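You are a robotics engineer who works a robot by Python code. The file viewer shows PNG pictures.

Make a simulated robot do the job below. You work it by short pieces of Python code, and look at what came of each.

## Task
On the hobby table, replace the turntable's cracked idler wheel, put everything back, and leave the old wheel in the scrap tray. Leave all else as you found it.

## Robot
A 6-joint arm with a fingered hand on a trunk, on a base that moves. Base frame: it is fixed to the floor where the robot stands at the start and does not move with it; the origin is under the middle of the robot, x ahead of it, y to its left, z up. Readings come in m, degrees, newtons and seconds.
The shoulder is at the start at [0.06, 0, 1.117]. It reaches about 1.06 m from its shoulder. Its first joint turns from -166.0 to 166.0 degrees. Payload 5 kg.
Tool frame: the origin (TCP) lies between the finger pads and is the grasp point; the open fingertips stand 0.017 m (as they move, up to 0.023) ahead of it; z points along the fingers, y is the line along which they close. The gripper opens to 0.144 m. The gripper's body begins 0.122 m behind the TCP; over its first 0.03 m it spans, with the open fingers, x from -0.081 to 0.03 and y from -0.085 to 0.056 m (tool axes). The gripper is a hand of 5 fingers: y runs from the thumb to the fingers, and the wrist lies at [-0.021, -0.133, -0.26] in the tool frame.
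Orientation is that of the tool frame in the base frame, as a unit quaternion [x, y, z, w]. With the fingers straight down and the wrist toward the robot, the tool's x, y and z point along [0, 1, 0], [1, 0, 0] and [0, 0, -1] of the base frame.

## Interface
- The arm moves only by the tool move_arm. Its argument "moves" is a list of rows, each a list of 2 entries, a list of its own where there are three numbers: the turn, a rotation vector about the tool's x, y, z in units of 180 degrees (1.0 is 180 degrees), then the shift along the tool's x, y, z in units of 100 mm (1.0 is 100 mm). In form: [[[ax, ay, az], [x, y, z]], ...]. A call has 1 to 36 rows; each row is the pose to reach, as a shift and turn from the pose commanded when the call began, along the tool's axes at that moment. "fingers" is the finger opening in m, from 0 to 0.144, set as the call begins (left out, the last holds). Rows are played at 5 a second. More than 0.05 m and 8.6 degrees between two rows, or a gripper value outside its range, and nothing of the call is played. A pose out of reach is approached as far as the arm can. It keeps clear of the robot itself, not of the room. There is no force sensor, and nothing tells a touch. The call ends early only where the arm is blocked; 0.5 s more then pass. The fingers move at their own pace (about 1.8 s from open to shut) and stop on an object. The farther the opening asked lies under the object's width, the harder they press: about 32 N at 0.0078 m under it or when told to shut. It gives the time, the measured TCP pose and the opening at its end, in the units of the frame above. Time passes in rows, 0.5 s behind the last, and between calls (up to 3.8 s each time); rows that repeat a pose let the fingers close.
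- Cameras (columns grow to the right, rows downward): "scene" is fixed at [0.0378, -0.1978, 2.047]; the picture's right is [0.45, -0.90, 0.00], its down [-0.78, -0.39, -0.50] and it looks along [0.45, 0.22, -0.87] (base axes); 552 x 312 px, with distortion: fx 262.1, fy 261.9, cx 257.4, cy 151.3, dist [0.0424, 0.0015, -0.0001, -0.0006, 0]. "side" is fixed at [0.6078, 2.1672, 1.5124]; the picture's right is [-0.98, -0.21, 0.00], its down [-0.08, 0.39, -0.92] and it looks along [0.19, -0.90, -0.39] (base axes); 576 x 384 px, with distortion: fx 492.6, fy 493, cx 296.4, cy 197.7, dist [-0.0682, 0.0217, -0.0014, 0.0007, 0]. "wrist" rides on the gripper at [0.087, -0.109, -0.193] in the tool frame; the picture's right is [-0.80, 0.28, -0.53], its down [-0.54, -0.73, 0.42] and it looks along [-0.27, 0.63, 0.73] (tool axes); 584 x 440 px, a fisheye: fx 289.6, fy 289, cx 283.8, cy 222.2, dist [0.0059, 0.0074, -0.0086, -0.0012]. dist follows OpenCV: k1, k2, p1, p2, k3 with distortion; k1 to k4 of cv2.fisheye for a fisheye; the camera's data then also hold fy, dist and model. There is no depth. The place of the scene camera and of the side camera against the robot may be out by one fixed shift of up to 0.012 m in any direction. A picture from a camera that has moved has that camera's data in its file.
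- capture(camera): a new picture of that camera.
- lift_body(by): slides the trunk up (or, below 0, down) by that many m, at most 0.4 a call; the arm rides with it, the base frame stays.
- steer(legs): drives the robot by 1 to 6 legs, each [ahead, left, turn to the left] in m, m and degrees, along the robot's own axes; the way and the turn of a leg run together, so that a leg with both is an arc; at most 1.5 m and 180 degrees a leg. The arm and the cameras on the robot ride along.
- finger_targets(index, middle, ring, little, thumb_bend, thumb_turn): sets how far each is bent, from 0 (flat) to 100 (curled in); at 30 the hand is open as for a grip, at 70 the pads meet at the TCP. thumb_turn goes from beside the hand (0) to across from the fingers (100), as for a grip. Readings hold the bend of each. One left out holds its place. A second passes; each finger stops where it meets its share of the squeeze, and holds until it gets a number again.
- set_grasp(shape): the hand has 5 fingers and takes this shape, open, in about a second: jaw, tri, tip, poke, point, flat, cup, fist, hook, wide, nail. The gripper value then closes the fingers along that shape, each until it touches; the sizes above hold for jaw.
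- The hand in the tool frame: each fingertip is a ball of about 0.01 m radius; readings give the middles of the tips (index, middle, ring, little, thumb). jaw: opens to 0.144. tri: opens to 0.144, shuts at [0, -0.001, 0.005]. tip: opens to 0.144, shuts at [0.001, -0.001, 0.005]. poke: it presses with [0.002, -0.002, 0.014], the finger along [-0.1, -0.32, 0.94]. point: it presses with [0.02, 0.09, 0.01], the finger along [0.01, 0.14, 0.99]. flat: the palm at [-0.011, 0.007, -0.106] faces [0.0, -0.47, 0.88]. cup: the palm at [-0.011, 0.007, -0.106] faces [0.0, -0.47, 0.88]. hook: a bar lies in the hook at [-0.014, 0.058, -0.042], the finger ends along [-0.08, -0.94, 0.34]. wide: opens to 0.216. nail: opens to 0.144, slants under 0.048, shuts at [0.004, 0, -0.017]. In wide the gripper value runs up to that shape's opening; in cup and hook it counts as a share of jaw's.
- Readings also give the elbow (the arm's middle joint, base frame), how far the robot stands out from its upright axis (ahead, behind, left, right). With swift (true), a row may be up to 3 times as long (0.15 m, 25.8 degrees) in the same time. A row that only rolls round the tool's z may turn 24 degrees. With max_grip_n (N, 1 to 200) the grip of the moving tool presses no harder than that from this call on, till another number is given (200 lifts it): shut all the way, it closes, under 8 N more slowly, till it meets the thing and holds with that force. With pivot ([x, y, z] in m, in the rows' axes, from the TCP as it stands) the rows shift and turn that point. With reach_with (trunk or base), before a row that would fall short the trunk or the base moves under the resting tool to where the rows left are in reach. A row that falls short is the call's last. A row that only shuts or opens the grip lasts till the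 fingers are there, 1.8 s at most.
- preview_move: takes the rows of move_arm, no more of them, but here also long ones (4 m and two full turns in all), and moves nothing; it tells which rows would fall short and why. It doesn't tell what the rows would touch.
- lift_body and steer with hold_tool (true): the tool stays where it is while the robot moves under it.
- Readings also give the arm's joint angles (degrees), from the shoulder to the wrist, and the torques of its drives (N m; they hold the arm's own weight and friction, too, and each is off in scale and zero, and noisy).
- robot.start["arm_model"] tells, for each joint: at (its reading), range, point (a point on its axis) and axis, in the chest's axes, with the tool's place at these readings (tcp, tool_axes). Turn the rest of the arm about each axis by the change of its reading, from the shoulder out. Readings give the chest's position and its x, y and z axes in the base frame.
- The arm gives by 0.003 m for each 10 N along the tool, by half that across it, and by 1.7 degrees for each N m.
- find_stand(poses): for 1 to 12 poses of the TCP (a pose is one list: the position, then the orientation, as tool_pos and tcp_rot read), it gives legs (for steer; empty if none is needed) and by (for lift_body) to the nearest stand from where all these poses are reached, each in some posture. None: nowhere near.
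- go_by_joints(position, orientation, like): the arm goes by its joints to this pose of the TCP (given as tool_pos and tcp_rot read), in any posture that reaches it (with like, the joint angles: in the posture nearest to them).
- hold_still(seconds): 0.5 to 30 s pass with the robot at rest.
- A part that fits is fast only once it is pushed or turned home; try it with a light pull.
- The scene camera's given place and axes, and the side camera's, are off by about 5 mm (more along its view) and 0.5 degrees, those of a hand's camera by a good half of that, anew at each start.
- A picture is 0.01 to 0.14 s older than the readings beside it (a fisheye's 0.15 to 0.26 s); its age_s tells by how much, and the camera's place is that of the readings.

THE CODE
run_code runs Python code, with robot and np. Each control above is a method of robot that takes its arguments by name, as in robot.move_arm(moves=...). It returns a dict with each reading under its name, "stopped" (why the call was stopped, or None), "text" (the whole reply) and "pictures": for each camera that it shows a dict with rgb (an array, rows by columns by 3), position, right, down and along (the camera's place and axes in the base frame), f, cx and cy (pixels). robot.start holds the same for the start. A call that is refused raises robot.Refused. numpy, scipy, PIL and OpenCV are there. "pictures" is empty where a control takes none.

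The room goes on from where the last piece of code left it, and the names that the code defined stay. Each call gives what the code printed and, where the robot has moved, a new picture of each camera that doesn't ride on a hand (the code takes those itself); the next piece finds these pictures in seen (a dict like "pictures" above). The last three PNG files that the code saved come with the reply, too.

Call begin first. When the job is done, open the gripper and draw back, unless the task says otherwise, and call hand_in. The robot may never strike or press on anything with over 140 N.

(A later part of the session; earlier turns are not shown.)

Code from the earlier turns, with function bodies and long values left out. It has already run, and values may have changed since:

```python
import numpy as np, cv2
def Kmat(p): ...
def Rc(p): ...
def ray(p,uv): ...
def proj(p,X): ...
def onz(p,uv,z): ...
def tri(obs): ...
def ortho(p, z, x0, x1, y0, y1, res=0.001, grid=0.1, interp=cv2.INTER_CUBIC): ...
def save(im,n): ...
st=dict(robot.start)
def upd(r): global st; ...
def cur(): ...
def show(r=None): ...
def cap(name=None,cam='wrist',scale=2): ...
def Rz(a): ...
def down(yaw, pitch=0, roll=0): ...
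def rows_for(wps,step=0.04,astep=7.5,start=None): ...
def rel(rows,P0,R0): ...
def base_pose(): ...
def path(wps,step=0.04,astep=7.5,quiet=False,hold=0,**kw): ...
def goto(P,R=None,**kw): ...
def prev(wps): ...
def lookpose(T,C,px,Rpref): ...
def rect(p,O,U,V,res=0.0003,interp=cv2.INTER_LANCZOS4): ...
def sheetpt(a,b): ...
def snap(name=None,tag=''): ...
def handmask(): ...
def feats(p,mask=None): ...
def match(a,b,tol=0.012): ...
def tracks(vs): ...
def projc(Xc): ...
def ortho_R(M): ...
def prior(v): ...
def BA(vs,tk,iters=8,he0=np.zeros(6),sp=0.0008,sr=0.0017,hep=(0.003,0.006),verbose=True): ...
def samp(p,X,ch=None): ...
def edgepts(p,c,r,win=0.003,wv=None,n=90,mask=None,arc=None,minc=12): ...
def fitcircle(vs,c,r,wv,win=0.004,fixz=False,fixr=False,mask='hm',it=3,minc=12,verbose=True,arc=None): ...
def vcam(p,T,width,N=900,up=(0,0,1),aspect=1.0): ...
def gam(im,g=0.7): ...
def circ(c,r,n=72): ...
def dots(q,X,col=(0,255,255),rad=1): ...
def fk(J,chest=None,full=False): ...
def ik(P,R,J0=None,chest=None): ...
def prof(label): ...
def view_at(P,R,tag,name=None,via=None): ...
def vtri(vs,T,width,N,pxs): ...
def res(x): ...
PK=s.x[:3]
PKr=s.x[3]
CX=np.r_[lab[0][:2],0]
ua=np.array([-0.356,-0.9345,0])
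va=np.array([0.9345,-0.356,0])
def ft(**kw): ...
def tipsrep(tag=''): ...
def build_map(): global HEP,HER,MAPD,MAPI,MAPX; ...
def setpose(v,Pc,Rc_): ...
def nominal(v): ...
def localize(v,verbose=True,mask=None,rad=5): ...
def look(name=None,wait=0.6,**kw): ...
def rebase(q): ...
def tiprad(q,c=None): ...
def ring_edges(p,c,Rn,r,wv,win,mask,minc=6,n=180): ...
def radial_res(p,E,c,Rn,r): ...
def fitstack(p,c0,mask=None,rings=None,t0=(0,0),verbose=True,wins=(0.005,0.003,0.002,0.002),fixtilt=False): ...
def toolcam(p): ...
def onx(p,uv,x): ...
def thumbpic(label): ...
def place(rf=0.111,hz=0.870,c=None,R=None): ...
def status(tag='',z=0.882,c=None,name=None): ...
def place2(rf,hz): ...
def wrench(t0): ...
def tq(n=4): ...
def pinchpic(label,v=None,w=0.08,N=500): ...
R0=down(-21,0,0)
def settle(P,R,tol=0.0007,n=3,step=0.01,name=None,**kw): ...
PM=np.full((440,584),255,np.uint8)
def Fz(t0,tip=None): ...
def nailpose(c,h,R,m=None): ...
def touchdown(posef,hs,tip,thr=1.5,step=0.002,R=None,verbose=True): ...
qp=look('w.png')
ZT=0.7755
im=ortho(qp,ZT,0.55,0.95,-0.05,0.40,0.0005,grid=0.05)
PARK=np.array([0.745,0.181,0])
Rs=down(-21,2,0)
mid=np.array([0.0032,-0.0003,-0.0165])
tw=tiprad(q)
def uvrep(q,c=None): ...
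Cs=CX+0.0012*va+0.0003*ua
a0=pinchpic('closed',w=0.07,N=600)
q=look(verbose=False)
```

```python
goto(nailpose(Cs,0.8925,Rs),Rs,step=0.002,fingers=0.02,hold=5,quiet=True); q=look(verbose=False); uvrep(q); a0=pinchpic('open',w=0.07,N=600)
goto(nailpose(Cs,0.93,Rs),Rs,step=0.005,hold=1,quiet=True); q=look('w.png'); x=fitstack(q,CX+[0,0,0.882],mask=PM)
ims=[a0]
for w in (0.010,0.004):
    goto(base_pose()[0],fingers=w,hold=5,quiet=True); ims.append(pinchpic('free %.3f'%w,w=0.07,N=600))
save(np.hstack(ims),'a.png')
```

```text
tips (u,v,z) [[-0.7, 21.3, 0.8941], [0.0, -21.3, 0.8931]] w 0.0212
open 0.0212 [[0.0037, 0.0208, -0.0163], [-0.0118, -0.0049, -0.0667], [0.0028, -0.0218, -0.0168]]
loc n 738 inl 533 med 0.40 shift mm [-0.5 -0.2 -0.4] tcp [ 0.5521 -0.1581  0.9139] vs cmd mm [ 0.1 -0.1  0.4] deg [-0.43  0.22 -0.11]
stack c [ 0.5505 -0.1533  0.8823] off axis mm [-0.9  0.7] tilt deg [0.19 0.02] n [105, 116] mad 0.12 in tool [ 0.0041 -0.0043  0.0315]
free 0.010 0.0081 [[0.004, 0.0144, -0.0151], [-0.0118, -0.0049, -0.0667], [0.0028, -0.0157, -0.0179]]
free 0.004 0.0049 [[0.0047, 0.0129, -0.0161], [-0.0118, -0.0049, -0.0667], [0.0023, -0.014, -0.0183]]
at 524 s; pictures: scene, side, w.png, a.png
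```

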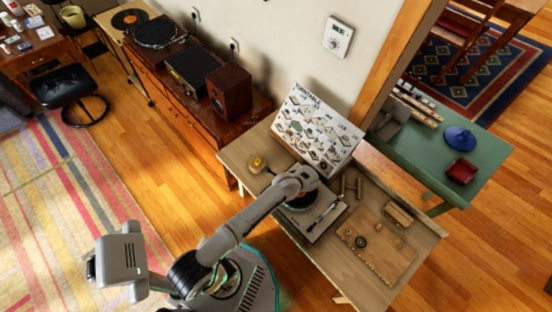

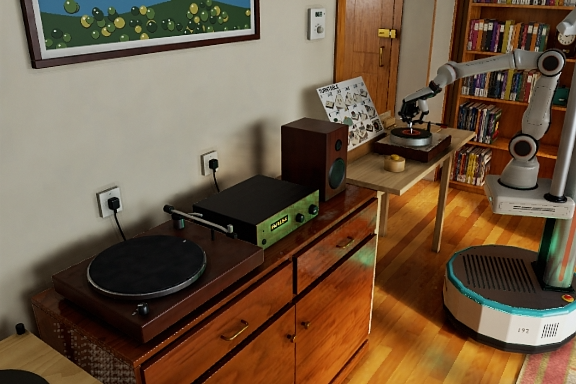

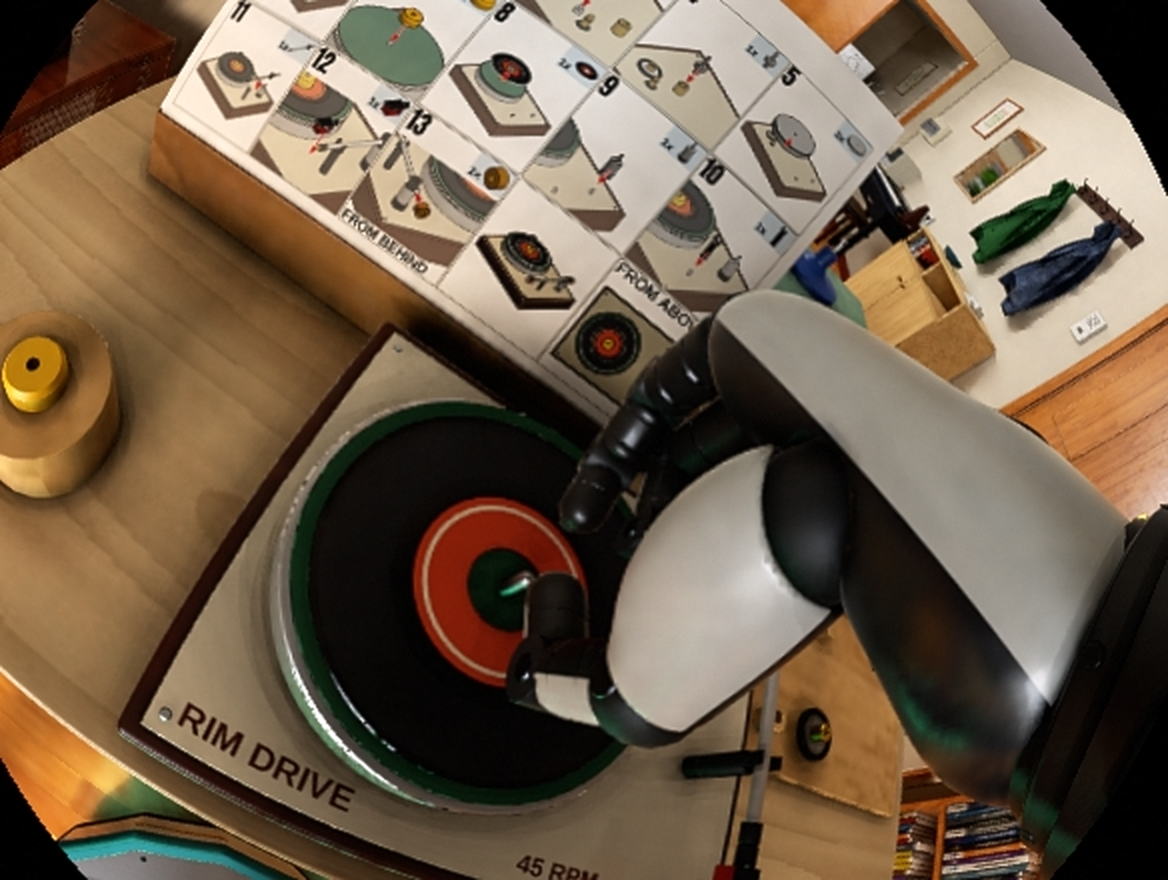

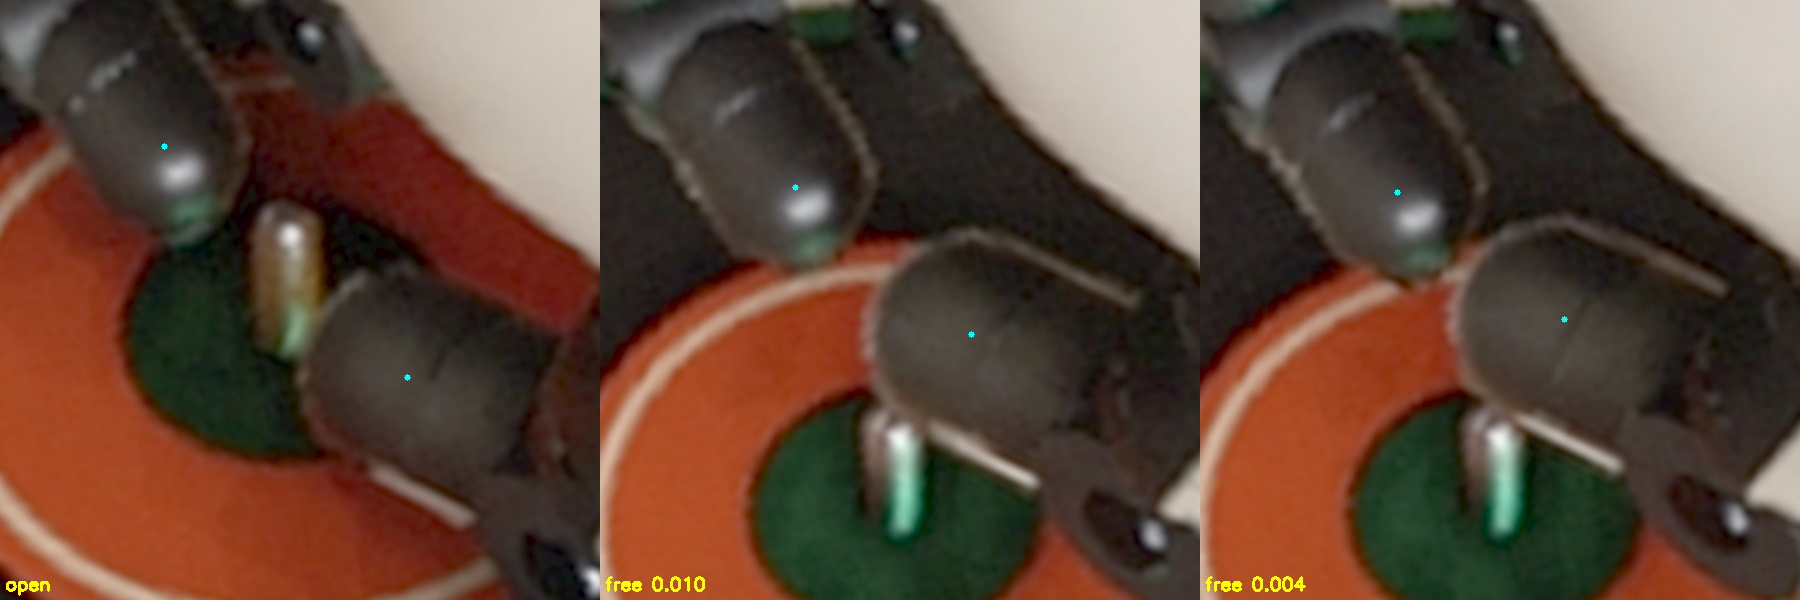

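```python
mid=np.array([0.0042,-0.0006,-0.0165])
goto(base_pose()[0],fingers=0.014,hold=4,quiet=True)
q=settle(nailpose(CX,0.905,Rs),Rs,step=0.005,tol=0.0005); uvrep(q)
goto(nailpose(CX,0.8915,Rs),Rs,step=0.002,hold=1,quiet=True); q=look(verbose=False); uvrep(q); t0=tq(2)
a0=pinchpic('down',w=0.06,N=600)
goto(base_pose()[0],fingers=0.0,max_grip_n=6,hold=8); q=look(verbose=False); uvrep(q); x=fitstack(q,CX+[0,0,0.882],mask=PM); tq(2); print(Fz(t0,mid))
save(np.hstack([a0,pinchpic('6N',w=0.06,N=600)]),'a.png')
```

```text
settle err mm [-0.5 -0.1  0.4] deg [-0.42  0.2  -0.11]
  settle err mm [0.1 0.2 0.6] deg [-0.13 -0.21  0.4 ]
  settle err mm [ 0.1  0.4 -0.3] deg [ 0.4   0.05 -0.08]
  tips (u,v,z) [[0.1, 17.9, 0.9051], [-0.2, -17.9, 0.9055]] w 0.0136
  tips (u,v,z) [[-0.2, 18.3, 0.8926], [-0.4, -17.5, 0.893]] w 0.0139
down 0.0142 [[0.0039, 0.0173, -0.0163], [-0.0118, -0.0049, -0.0667], [0.0046, -0.0185, -0.0179]]
t 535 pos [ 0.5503 -0.16    0.8752] err mm [-0.6 -1.6  0.2] deg [ 0.39  0.11 -0.02] w 0.0028 J [19.0, -12.7, 0.0, 124.4, -11.4, 33.2, -4.4]
  tips (u,v,z) [[-0.3, 10.4, 0.8907], [1.5, -12.3, 0.8927]] w 0.0028
stack c [ 0.5503 -0.1533  0.8824] off axis mm [-1.   0.8] tilt deg [ 0.2  -0.07] n [63, 112] mad 0.12 in tool [ 0.0048 -0.0021 -0.0075]
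[-0.3  0.5 -1.3]
6N 0.0028 [[0.0049, 0.0098, -0.0155], [-0.012, -0.0048, -0.0836], [0.003, -0.0129, -0.0182]]
at 537 s; pictures: scene, side, a.png
```

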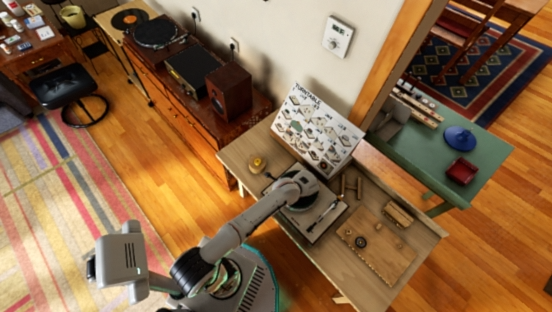

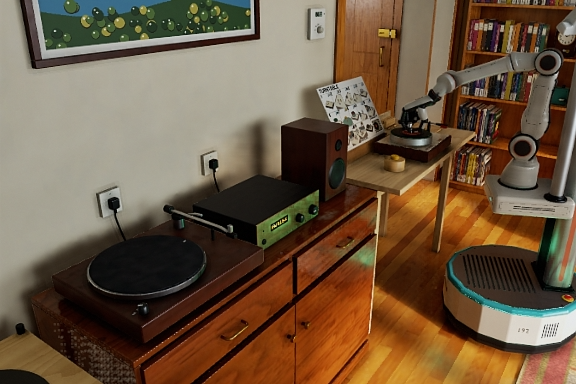

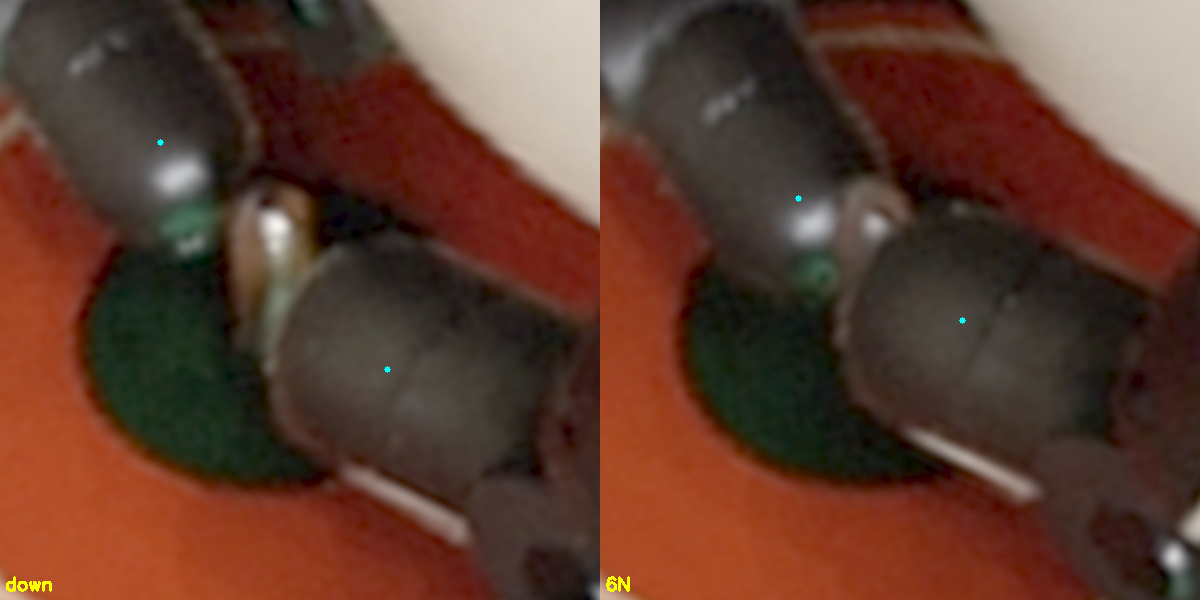

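```python
goto(base_pose()[0],fingers=0.0,max_grip_n=10,hold=5); q=look(verbose=False); uvrep(q); x=fitstack(q,CX+[0,0,0.882],mask=PM); tq(2); print(Fz(t0,mid)); a0=pinchpic('10N',w=0.06,N=600)
if abs(x[3])<0.02 and abs(x[4])<0.02:
    goto(nailpose(CX,0.897,Rs),Rs,step=0.001,hold=1); q=look(verbose=False); uvrep(q); x=fitstack(q,CX+[0,0,0.884],mask=PM); tq(2); print(Fz(t0,mid))
save(np.hstack([a0,pinchpic('up',w=0.06,N=600)]),'a.png')
```

```text
t 538 pos [ 0.5507 -0.1594  0.8749] err mm [-0.2 -1.  -0.1] deg [ 0.39  0.11 -0.02] w 0.0023 J [19.0, -12.7, 0.0, 124.4, -11.3, 33.2, -4.4]
  tips (u,v,z) [[-0.3, 10.5, 0.8907], [1.5, -12.3, 0.8926]] w 0.0023
stack c [ 0.5503 -0.1533  0.8823] off axis mm [-1.   0.7] tilt deg [ 0.19 -0.06] n [63, 112] mad 0.13 in tool [ 0.0048 -0.0021 -0.0076]
[-0.2  0.3 -1.4]
10N 0.0023 [[0.0049, 0.0098, -0.0155], [-0.0121, -0.0031, -0.0835], [0.003, -0.0129, -0.0182]]
t 541 pos [ 0.5502 -0.1574  0.8781] err mm [-0.7  1.  -2.4] deg [ 0.39  0.11 -0.02] w 0.0 J [18.7, -12.9, 0.0, 124.1, -11.9, 33.8, -4.2]
  tips (u,v,z) [[-3.4, 10.7, 0.8938], [0.4, -12.9, 0.8951]] w 0.0
stack c [ 0.5505 -0.1524  0.8824] off axis mm [-0.8  1.7] tilt deg [-0.31  0.18] n [66, 113] mad 0.13 in tool [ 0.0044 -0.0022 -0.0042]
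[-4.4  0.8 -6.6]
up 0.0 [[0.0067, 0.0103, -0.0152], [-0.0121, -0.0031, -0.0835], [0.0028, -0.0133, -0.0173]]
at 543 s; pictures: scene, side, a.png
```

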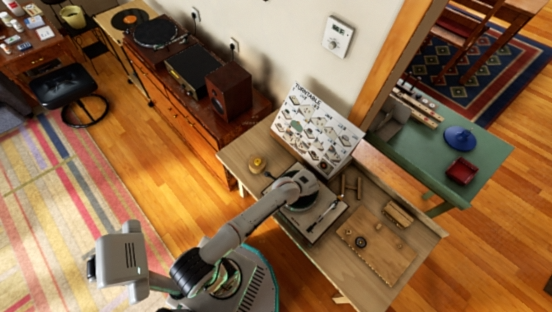

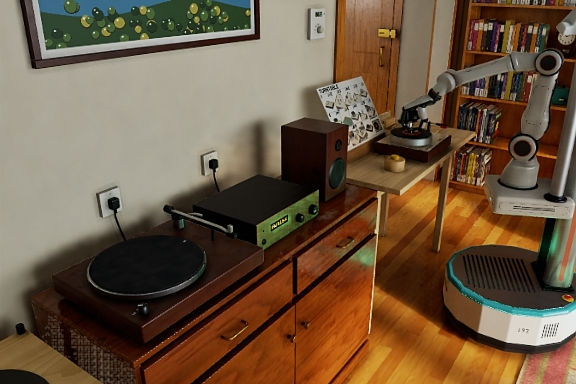

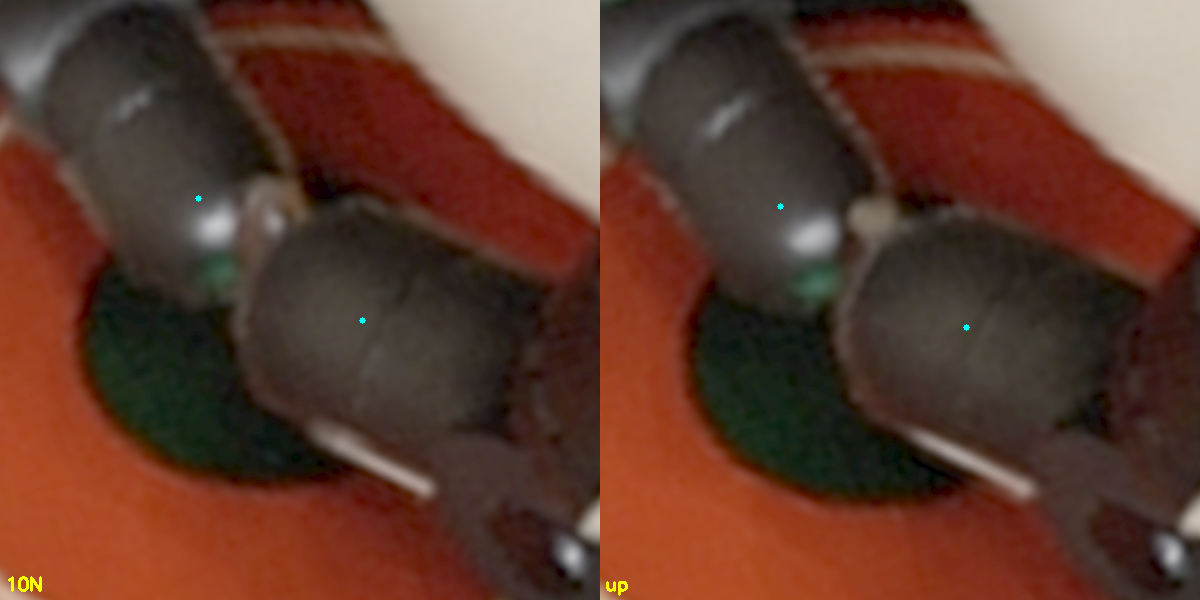

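```python
goto(nailpose(CX,0.895,Rs),Rs,step=0.002,fingers=0.016,hold=5,quiet=True)
goto(nailpose(CX,0.93,Rs),Rs,step=0.005,hold=1,quiet=True); q=look(verbose=False); x=fitstack(q,CX+[0,0,0.882],mask=PM)
Rh=down(15,-11,0)
goto(CX+[0.02,0.005,1.0],Rh,step=0.02,max_grip_n=20)
upd(robot.set_grasp(shape='jaw')); goto(base_pose()[0],fingers=0.144,hold=6,quiet=True)
ims=[]
for f,t in ((18,55),(22,60),(26,65),(30,70)):
    ft(index=f,middle=f+2,ring=f,little=100,thumb_bend=t,thumb_turn=100); upd(robot.hold_still(seconds=1.5)); tipsrep('%d %d'%(f,t))
    s=vcam(cap(cam='side'),cur()[0]+[0,0,0.04],0.25,450); ims.append(gam(s['rgb'],0.6))
save(np.hstack(ims),'a.png'); q=look('w.png')
```

```text
stack c [ 0.5503 -0.1526  0.8825] off axis mm [-1.   1.4] tilt deg [0.27 0.06] n [105, 117] mad 0.10 in tool [ 0.0044 -0.0047  0.0312]
t 549 pos [ 0.5722 -0.1491  0.9992] err mm [ 0.9 -0.1 -0.8] deg [ 0.11  0.14 -0.16] w 0.0169 J [22.4, 1.4, 0.0, 88.9, -7.0, 81.3, -63.8]
18 55 w 0.1317 [18.0, 20.0, 18.0, 74.0, 60.0, 99.0] [[0.0115, 0.107, -0.0077], [-0.0156, 0.1074, 0.0013], [-0.0408, 0.107, -0.0091], [-0.0531, -0.0008, -0.0222], [0.0001, -0.039, 0.004]]
22 60 w 0.1122 [22.0, 24.0, 22.0, 86.0, 47.0, 100.0] [[0.0105, 0.0978, -0.0021], [-0.0152, 0.098, 0.0046], [-0.0406, 0.0996, -0.0047], [-0.0438, -0.0278, -0.0518], [0.0001, -0.0296, 0.004]]
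26 65 w 0.0947 [27.0, 28.0, 26.0, 94.0, 65.0, 100.0] [[0.0091, 0.0906, 0.0006], [-0.0165, 0.0865, 0.0051], [-0.04, 0.0916, -0.0027], [-0.0458, -0.0236, -0.0794], [0.0, -0.0204, 0.0048]]
30 70 w 0.0758 [30.0, 32.0, 30.0, 100.0, 71.0, 100.0] [[0.0099, 0.0813, 0.0042], [-0.0164, 0.0776, 0.005], [-0.0395, 0.0834, 0.0014], [-0.0504, -0.0144, -0.0952], [0.0014, -0.0082, 0.0027]]
loc n 556 inl 431 med 0.31 shift mm [ 0.   0.4 -0.7] tcp [ 0.5717 -0.1484  0.9998] vs cmd mm [ 0.4  0.6 -0.2] deg [ 0.1   0.14 -0.28]
at 563 s; pictures: scene, side, a.png, w.png
```

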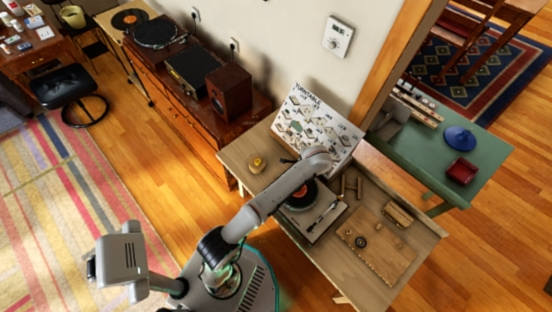

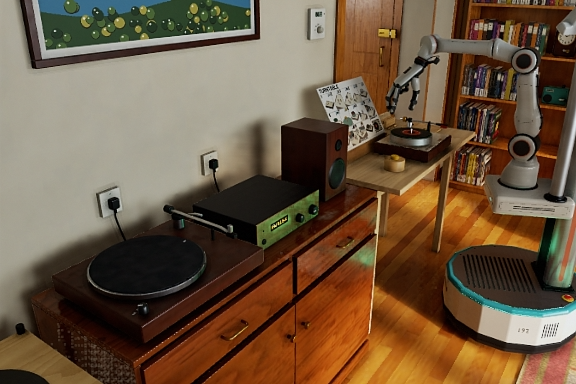

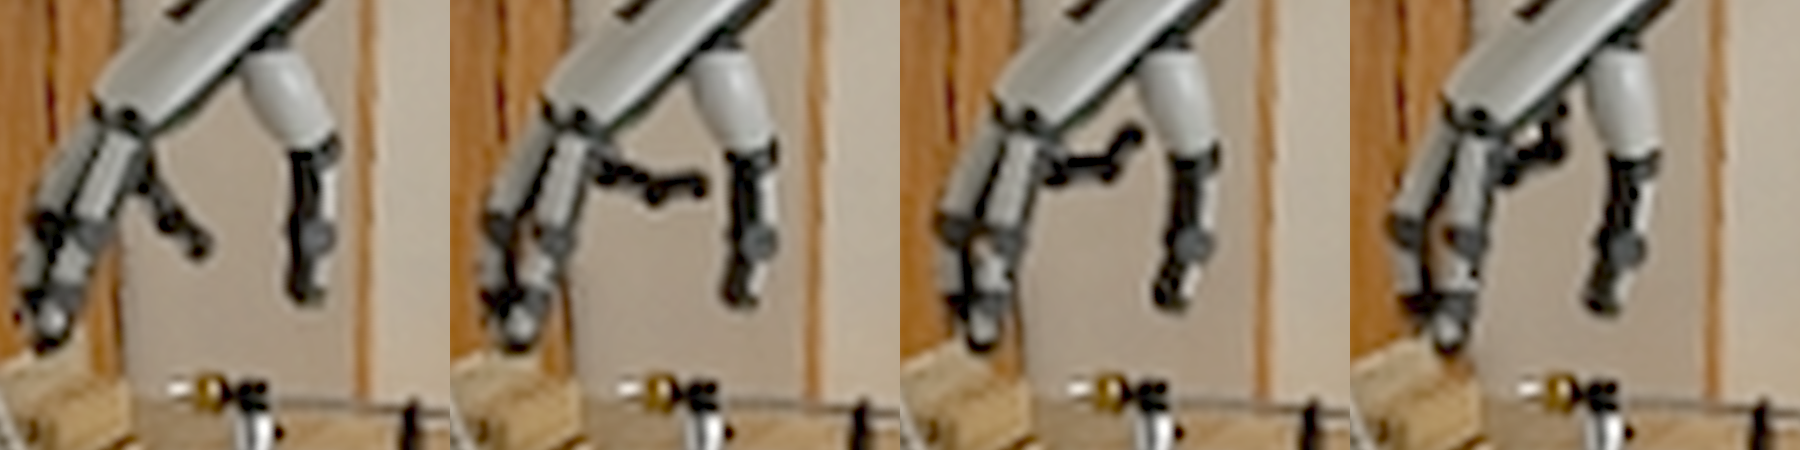

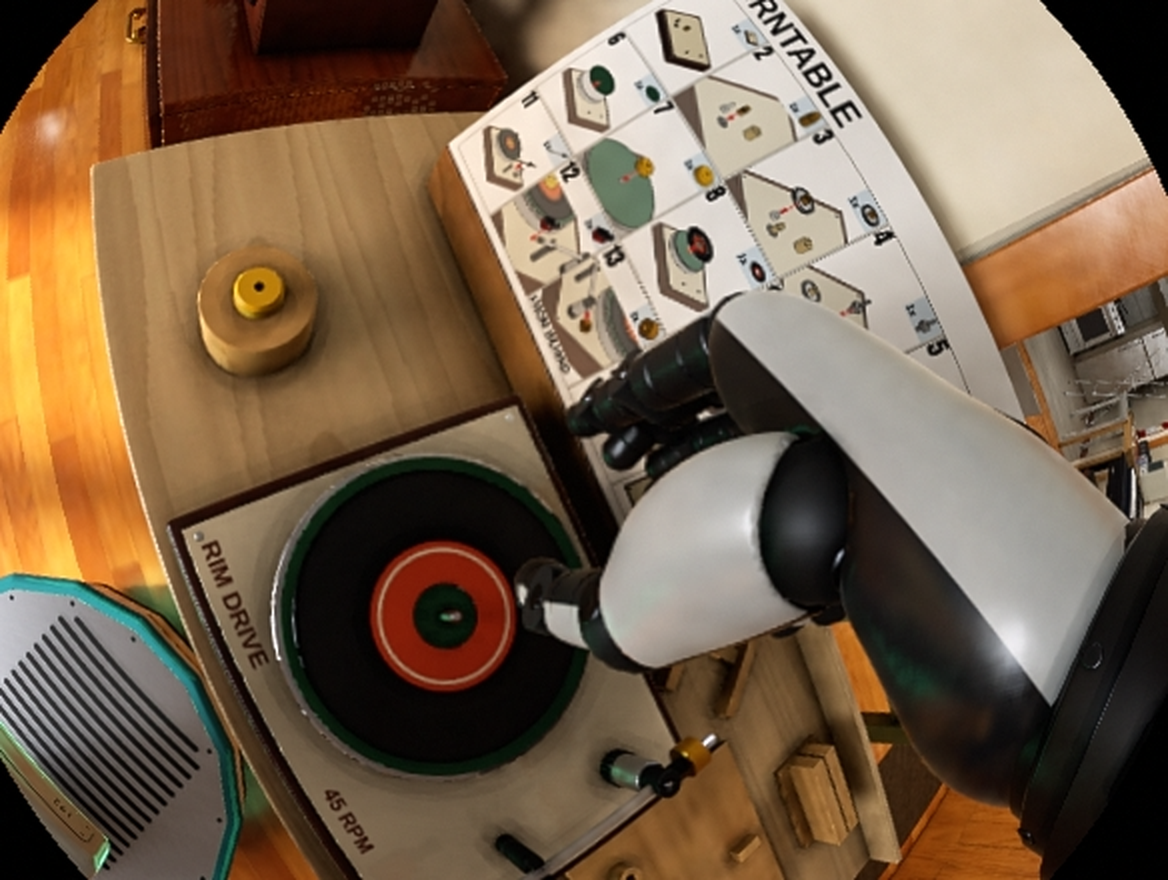

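```python
Rh=down(15,-14,0)
ft(index=19,middle=20,ring=20,little=100,thumb_bend=59,thumb_turn=100); upd(robot.hold_still(seconds=1.5)); tipsrep()
THc=np.array([0,-0.0255,0.0044]); FC=np.array([[0.0105,0.098,-0.002],[-0.0152,0.099,0.0046],[-0.0406,0.093,-0.003]])
def gpose(c,hth,R=None):
    R=Rh if R is None else R
    d=R.apply(FC.mean(0)-THc); d[2]=0; d/=np.linalg.norm(d)
    return np.array([c[0],c[1],hth])-0.014*d-R.apply(THc)
Ph=gpose(CX,0.8945); tw=Ph+Rh.apply(np.vstack([FC,THc])); print(Ph,np.linalg.norm(tw[:,:2]-CX[:2],axis=1),tw[:,2],ik(Ph,Rh),ik(gpose(PARK,0.825),Rh))
q=settle(Ph+[0,0,0.03],Rh,step=0.015,tol=0.0006); tiprad(q)
q=settle(Ph+[0,0,0.002],Rh,step=0.004,tol=0.0006,name='w.png'); tiprad(q); print(tq(2))
def thumbzoom(label,w=0.07,N=600):
    v=cap(); vv=vcam(toolcam(v),[0.0,-0.015,0.004],w,N,up=(0,0,-1)); vv['rgb']=gam(vv['rgb'],0.55); dots(vv,np.array(st['fingertips'])[4],rad=3); cv2.putText(vv['rgb'],label,(5,N-10),0,0.6,(255,255,0),2); return vv['rgb']
save(thumbzoom('open'),'a.png')
```

```text
w 0.1131 [22.0, 20.0, 20.0, 100.0, 59.0, 100.0] [[0.0108, 0.0968, -0.0024], [-0.0162, 0.1053, 0.0012], [-0.0414, 0.1045, -0.0072], [-0.0504, -0.0144, -0.0952], [0.0006, -0.0307, 0.0039]]
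[ 0.5624 -0.1492  0.8926] [0.1082 0.1077 0.11   0.014 ] [0.8708 0.8642 0.873  0.8945] (array([ 22.9454,   6.2212,   0.    ,  98.6841,  -2.0437,  67.6457, -63.2104]), np.float64(2.725683081310519e-10), np.float64(0.11804692783233019)) (array([-12.8868,  37.4905,   0.    ,  64.4905, -16.5678,  64.4721, -20.0122]), np.float64(1.6258897604321194e-09), np.float64(0.07971184778790669))
  settle err mm [0.5 2.1 0.2] deg [ 0.24  0.18 -0.31]
  settle err mm [ 0.1 -0.4  0.5] deg [-0.14  0.02  0.18]
rad [0.1071 0.1148 0.1219 0.0533 0.0189] z [0.9019 0.8964 0.9048 1.0191 0.9268]
  settle err mm [-0.2 -2.3 -0.1] deg [-0.08 -0.02  0.18]
  settle err mm [ 0.2 -0.3 -0.1] deg [-0.13  0.02  0.19]
rad [0.1096 0.1148 0.1219 0.0532 0.0188] z [0.8735 0.8678 0.8762 0.9904 0.8981]
[ -0.155 -13.81  -17.96    1.455  -0.86   -0.08 ]
at 575 s; pictures: scene, side, w.png, a.png
```

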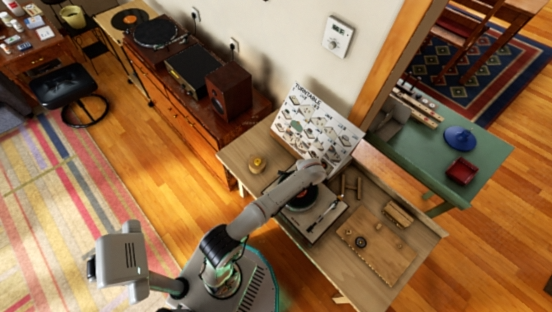

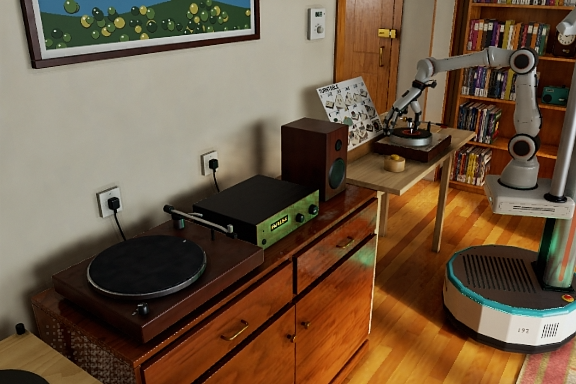

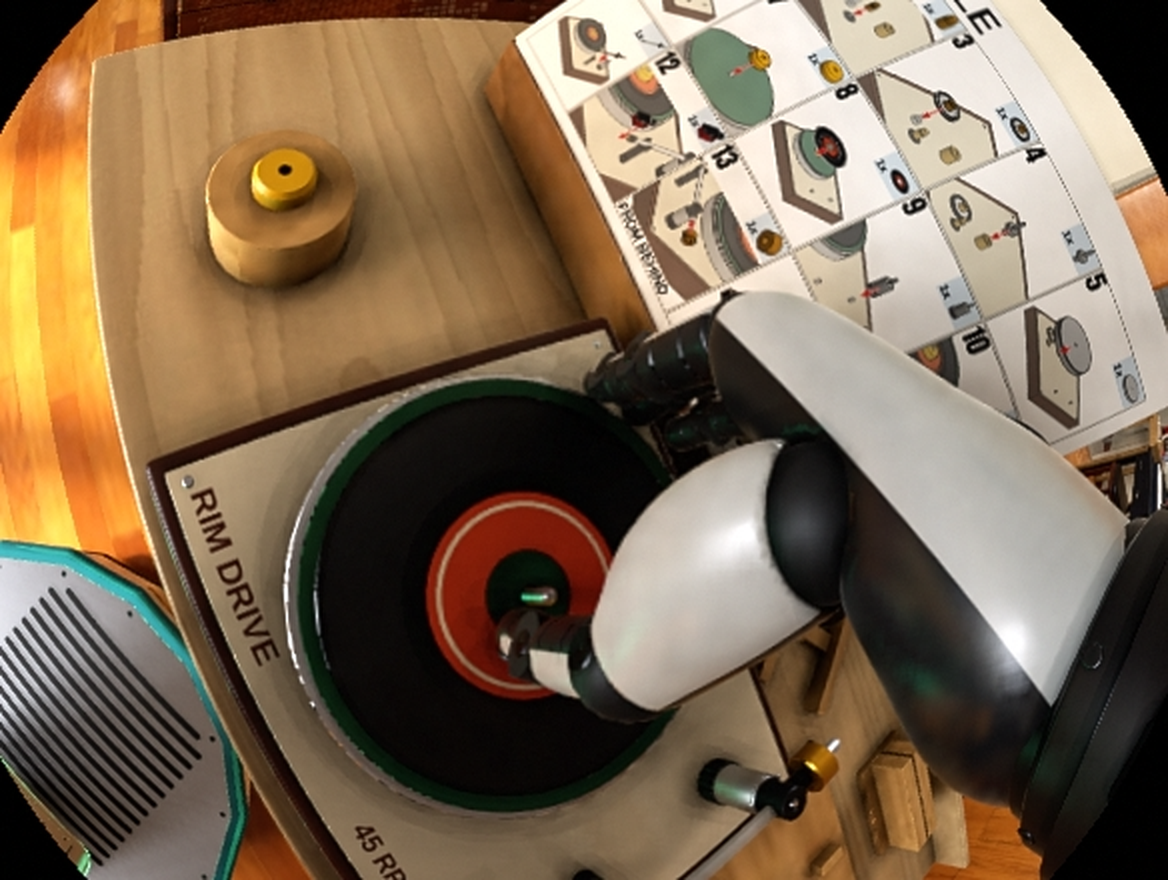

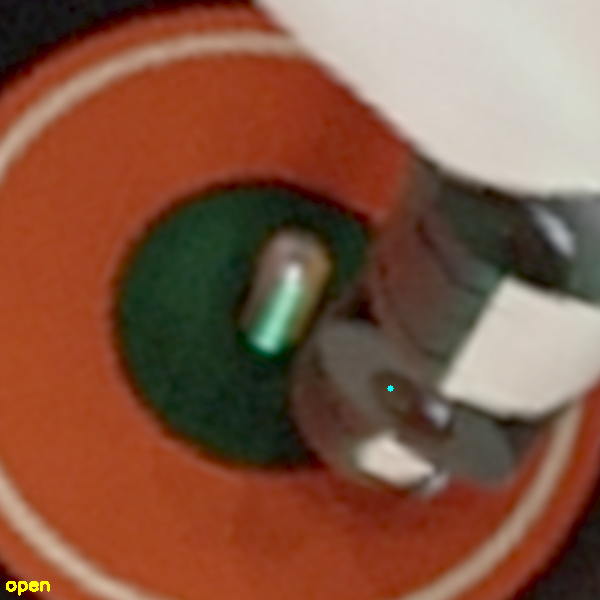

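```python
def st2(tag='',c=None,z=0.882,name=None,t0_=(0,0)):
    c=CX if c is None else c
    tq(2); F=Fz(t0,np.array([0,0,0.0])); q=look(name,wait=0,verbose=False); tw=q['T'][0]+q['T'][1].apply(q['tips'])
    yv=q['T'][1].apply([0,1,0]); yv[2]=0; yv/=np.linalg.norm(yv); xv=np.array([-yv[1],yv[0],0])
    print(tag,'F',F,'dev',((q['T'][0]-base_pose()[0])*1000).round(1),np.degrees((q['T'][1]*base_pose()[1].inv()).as_rotvec()).round(1),'bend',st['bend'])
    print('   rad',np.linalg.norm(tw[:3,:2]-c[:2],axis=1).round(4),'z',tw[:3,2].round(4),'thumb (left,fwd,z)',round((tw[4]-c)@xv*1000,1),round((tw[4]-c)@yv*1000,1),tw[4,2].round(4),'tool',q['tips'][4])
    q['stack']=fitstack(q,np.array([c[0],c[1],z]),mask=JM,t0=t0_); return q
JM=np.full((440,584),255,np.uint8)
cv2.fillPoly(JM,[np.array([(288,192),(310,170),(350,150),(370,138),(410,140),(584,250),(584,440),(490,440),(450,390),(415,315),(380,342),(325,366),(290,356),(245,340),(243,305),(262,292),(293,300),(302,265),(330,238),(325,218),(295,205)])],0)
t0=tq(3)
ft(index=21,middle=22,ring=24,thumb_bend=61,thumb_turn=100); q=st2('near')
goto(Ph+[0,0,-0.002],Rh,step=0.001,hold=1,quiet=True); q=st2('low')
save(thumbzoom('low'),'a.png')
```

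```text
near F [-0.5  0.5  0.1] dev [ 0.2 -0.3 -0.1] [-0.1  0.   0.2] bend [21.0, 22.0, 24.0, 100.0, 61.0, 100.0]
   rad [0.1116 0.1105 0.113 ] z [0.8743 0.8669 0.8742] thumb (left,fwd,z) 1.0 -16.0 0.8974 tool [-0.0003 -0.0279  0.0039]
stack c [ 0.5502 -0.153   0.8824] off axis mm [-1.1  1.1] tilt deg [0.35 0.34] n [119, 119] mad 0.11 in tool [-0.     -0.0095  0.0148]
low F [-1.3  0.7  2.7] dev [-1.   0.1  0.5] [-0.1  0.3  0.1] bend [21.0, 22.0, 24.0, 100.0, 61.0, 100.0]
   rad [0.1106 0.1093 0.1116] z [0.8705 0.8631 0.8704] thumb (left,fwd,z) 1.6 -13.3 0.8947 tool [-0.0005 -0.0244  0.0025]
stack c [ 0.5504 -0.1529  0.8824] off axis mm [-1.   1.1] tilt deg [0.34 0.22] n [115, 118] mad 0.11 in tool [-0.0008 -0.0091  0.0113]
at 581 s; pictures: scene, side, a.png
```

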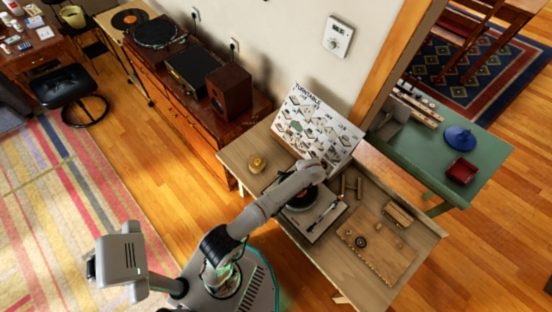

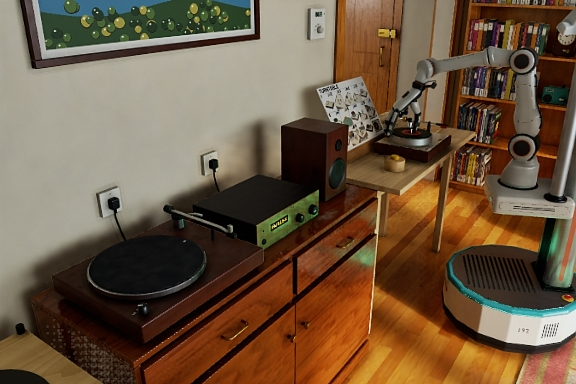

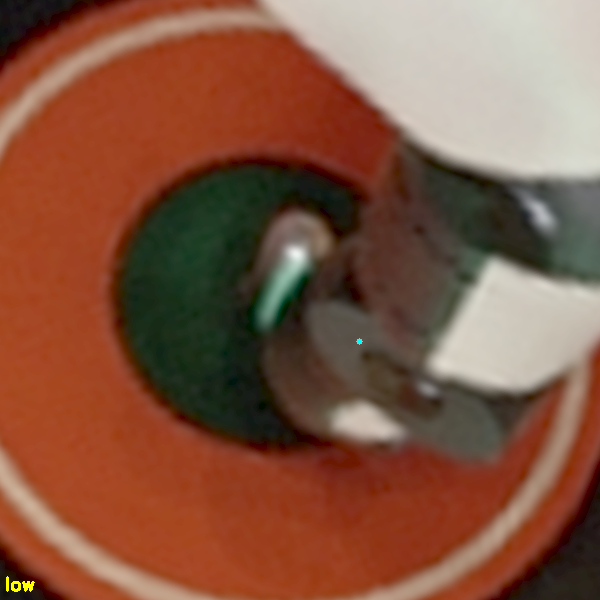

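```python
goto(Ph+[0,0,-0.0012],Rh,step=0.001,hold=1,quiet=True,max_grip_n=14)
ft(index=32,middle=32,ring=34,thumb_bend=72,thumb_turn=100); q=st2('closed14')
save(thumbzoom('closed'),'a.png')
```

```text
closed14 F [ 3.7 -4.1  2.4] dev [1.4 0.9 1. ] [-0.1 -0.1  0.2] bend [23.0, 24.0, 27.0, 100.0, 44.0, 100.0]
   rad [0.1077 0.1074 0.1057] z [0.871  0.8647 0.8719] thumb (left,fwd,z) -0.2 -13.2 0.894 tool [-0.0024 -0.0264  0.0049]
stack c [ 0.55   -0.1532  0.8824] off axis mm [-1.3  0.8] tilt deg [ 0.19 -0.35] n [120, 121] mad 0.11 in tool [-0.0011 -0.0118  0.0132]
at 584 s; pictures: scene, side, a.png
```

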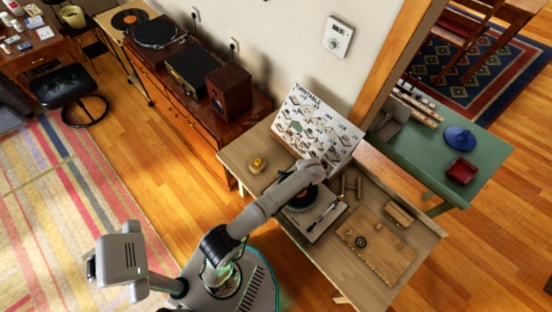

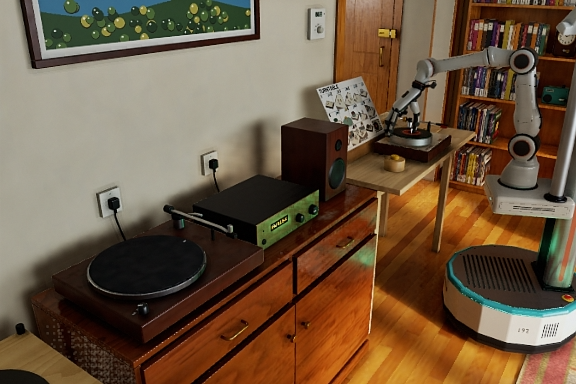

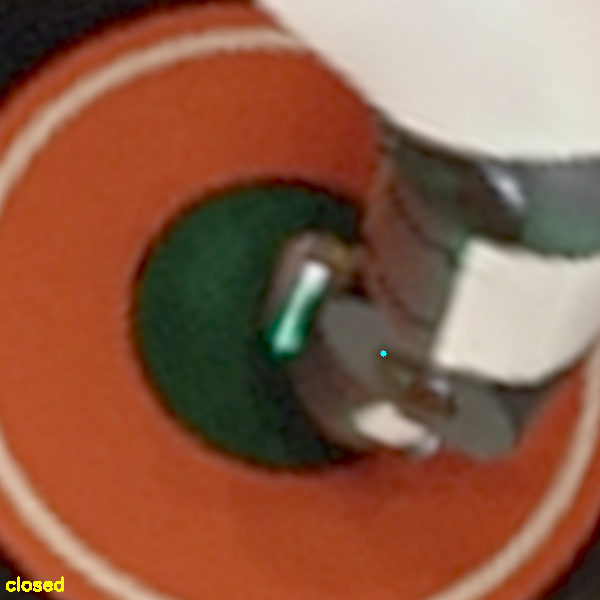

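```python
yh=Rh.apply([0,1,0]); yh[2]=0; yh/=np.linalg.norm(yh); xh=np.array([-yh[1],yh[0],0])
goto(Ph+[0,0,-0.0012]+0.0015*yh,Rh,step=0.001,hold=1,quiet=True,max_grip_n=22)
ft(index=32,middle=32,ring=34,thumb_bend=75,thumb_turn=100); q=st2('closed22')
save(thumbzoom('closed22'),'a.png')
```

```text
closed22 F [14.3 -8.4  0.5] dev [4.1 1.6 1.8] [ 0.  -0.7  0.3] bend [25.0, 26.0, 30.0, 100.0, 48.0, 100.0]
   rad [0.108  0.1061 0.1058] z [0.8707 0.8659 0.8745] thumb (left,fwd,z) -0.7 -18.0 0.8969 tool [-0.0028 -0.0357  0.0046]
stack c [ 0.5494 -0.1529  0.8828] off axis mm [-1.9  1.1] tilt deg [-0.69 -1.29] n [127, 129] mad 0.10 in tool [-0.0005 -0.0165  0.0146]
at 587 s; pictures: scene, side, a.png
```

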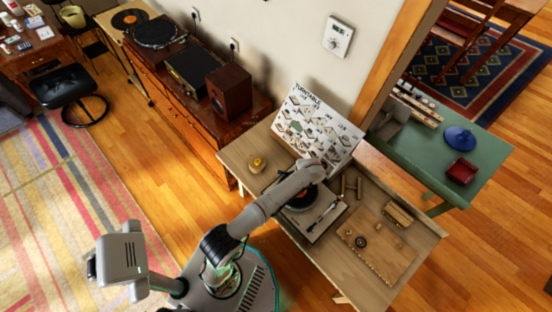

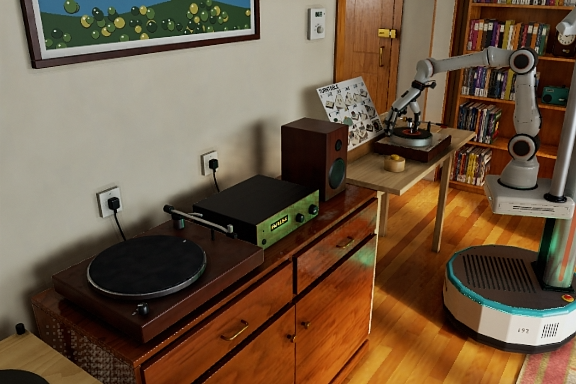

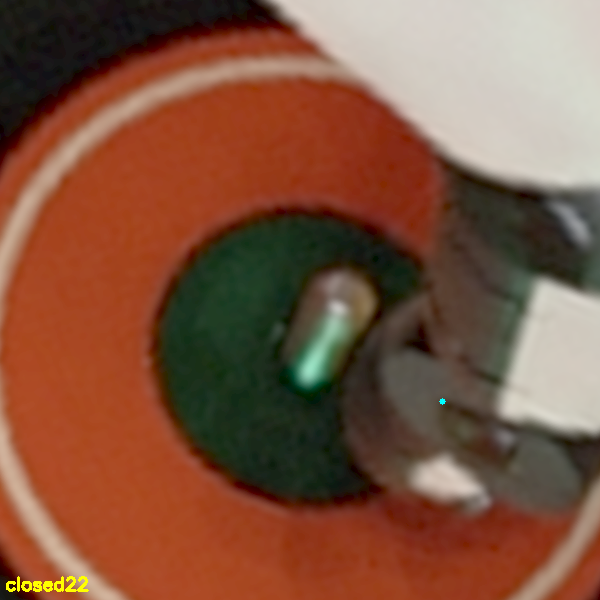

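```python
ft(index=17,middle=18,ring=18); upd(robot.hold_still(seconds=0.5)); tipsrep()
goto(Ph+[0,0,0.07]+0.0015*yh,Rh,step=0.005,quiet=True); q=look(verbose=False); x=fitstack(q,CX+[0,0,0.882],mask=JM)
Rh=down(15,-11.5,0)
goto(CX+[0.04,0.01,0.98],Rh,step=0.02,quiet=True)
upd(robot.set_grasp(shape='tri')); ims=[]
for w in (0.112,0.10,0.092):
    goto(base_pose()[0],fingers=w,hold=7,quiet=True); tipsrep('%.3f'%w)
    s=vcam(cap(cam='side'),cur()[0]+[0,0,0.04],0.22,500); ims.append(gam(s['rgb'],0.6))
    if w==0.10: T10=np.array(st['fingertips']); q=look('w.png')
save(np.hstack(ims),'a.png')
```

```text
w 0.1299 [17.0, 18.0, 18.0, 100.0, 60.0, 100.0] [[0.0115, 0.1081, -0.0079], [-0.0152, 0.1123, -0.0012], [-0.0416, 0.1071, -0.0092], [-0.0504, -0.0144, -0.0952], [-0.0028, -0.0357, 0.0046]]
stack c [ 0.5501 -0.1531  0.8827] off axis mm [-1.2  0.9] tilt deg [0.37 0.16] n [138, 142] mad 0.12 in tool [0.0003 0.0058 0.0809]
0.112 w 0.1126 [39.0, 39.0, 95.0, 96.0, 39.0, 99.0] [[0.0118, 0.0659, 0.0066], [-0.012, 0.0671, 0.0055], [-0.0352, -0.0099, -0.0793], [-0.0522, -0.0129, -0.0865], [0.0003, -0.0665, 0.004]]
0.100 w 0.0999 [42.0, 42.0, 95.0, 96.0, 42.0, 99.0] [[0.012, 0.059, 0.0062], [-0.0123, 0.0602, 0.0052], [-0.035, -0.0098, -0.0778], [-0.0515, -0.0113, -0.0876], [0.0002, -0.0614, 0.0043]]
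loc n 559 inl 427 med 0.33 shift mm [-0.3  0.4 -0.5] tcp [ 0.591  -0.1442  0.9788] vs cmd mm [-0.3 -0.2 -1.2] deg [ 0.09  0.02 -0.29]
0.092 w 0.0919 [44.0, 44.0, 95.0, 96.0, 45.0, 99.0] [[0.0121, 0.0561, 0.0057], [-0.0121, 0.0559, 0.006], [-0.0353, -0.0093, -0.079], [-0.0515, -0.0113, -0.0876], [0.0006, -0.0566, 0.0045]]
at 602 s; pictures: scene, side, w.png, a.png
```

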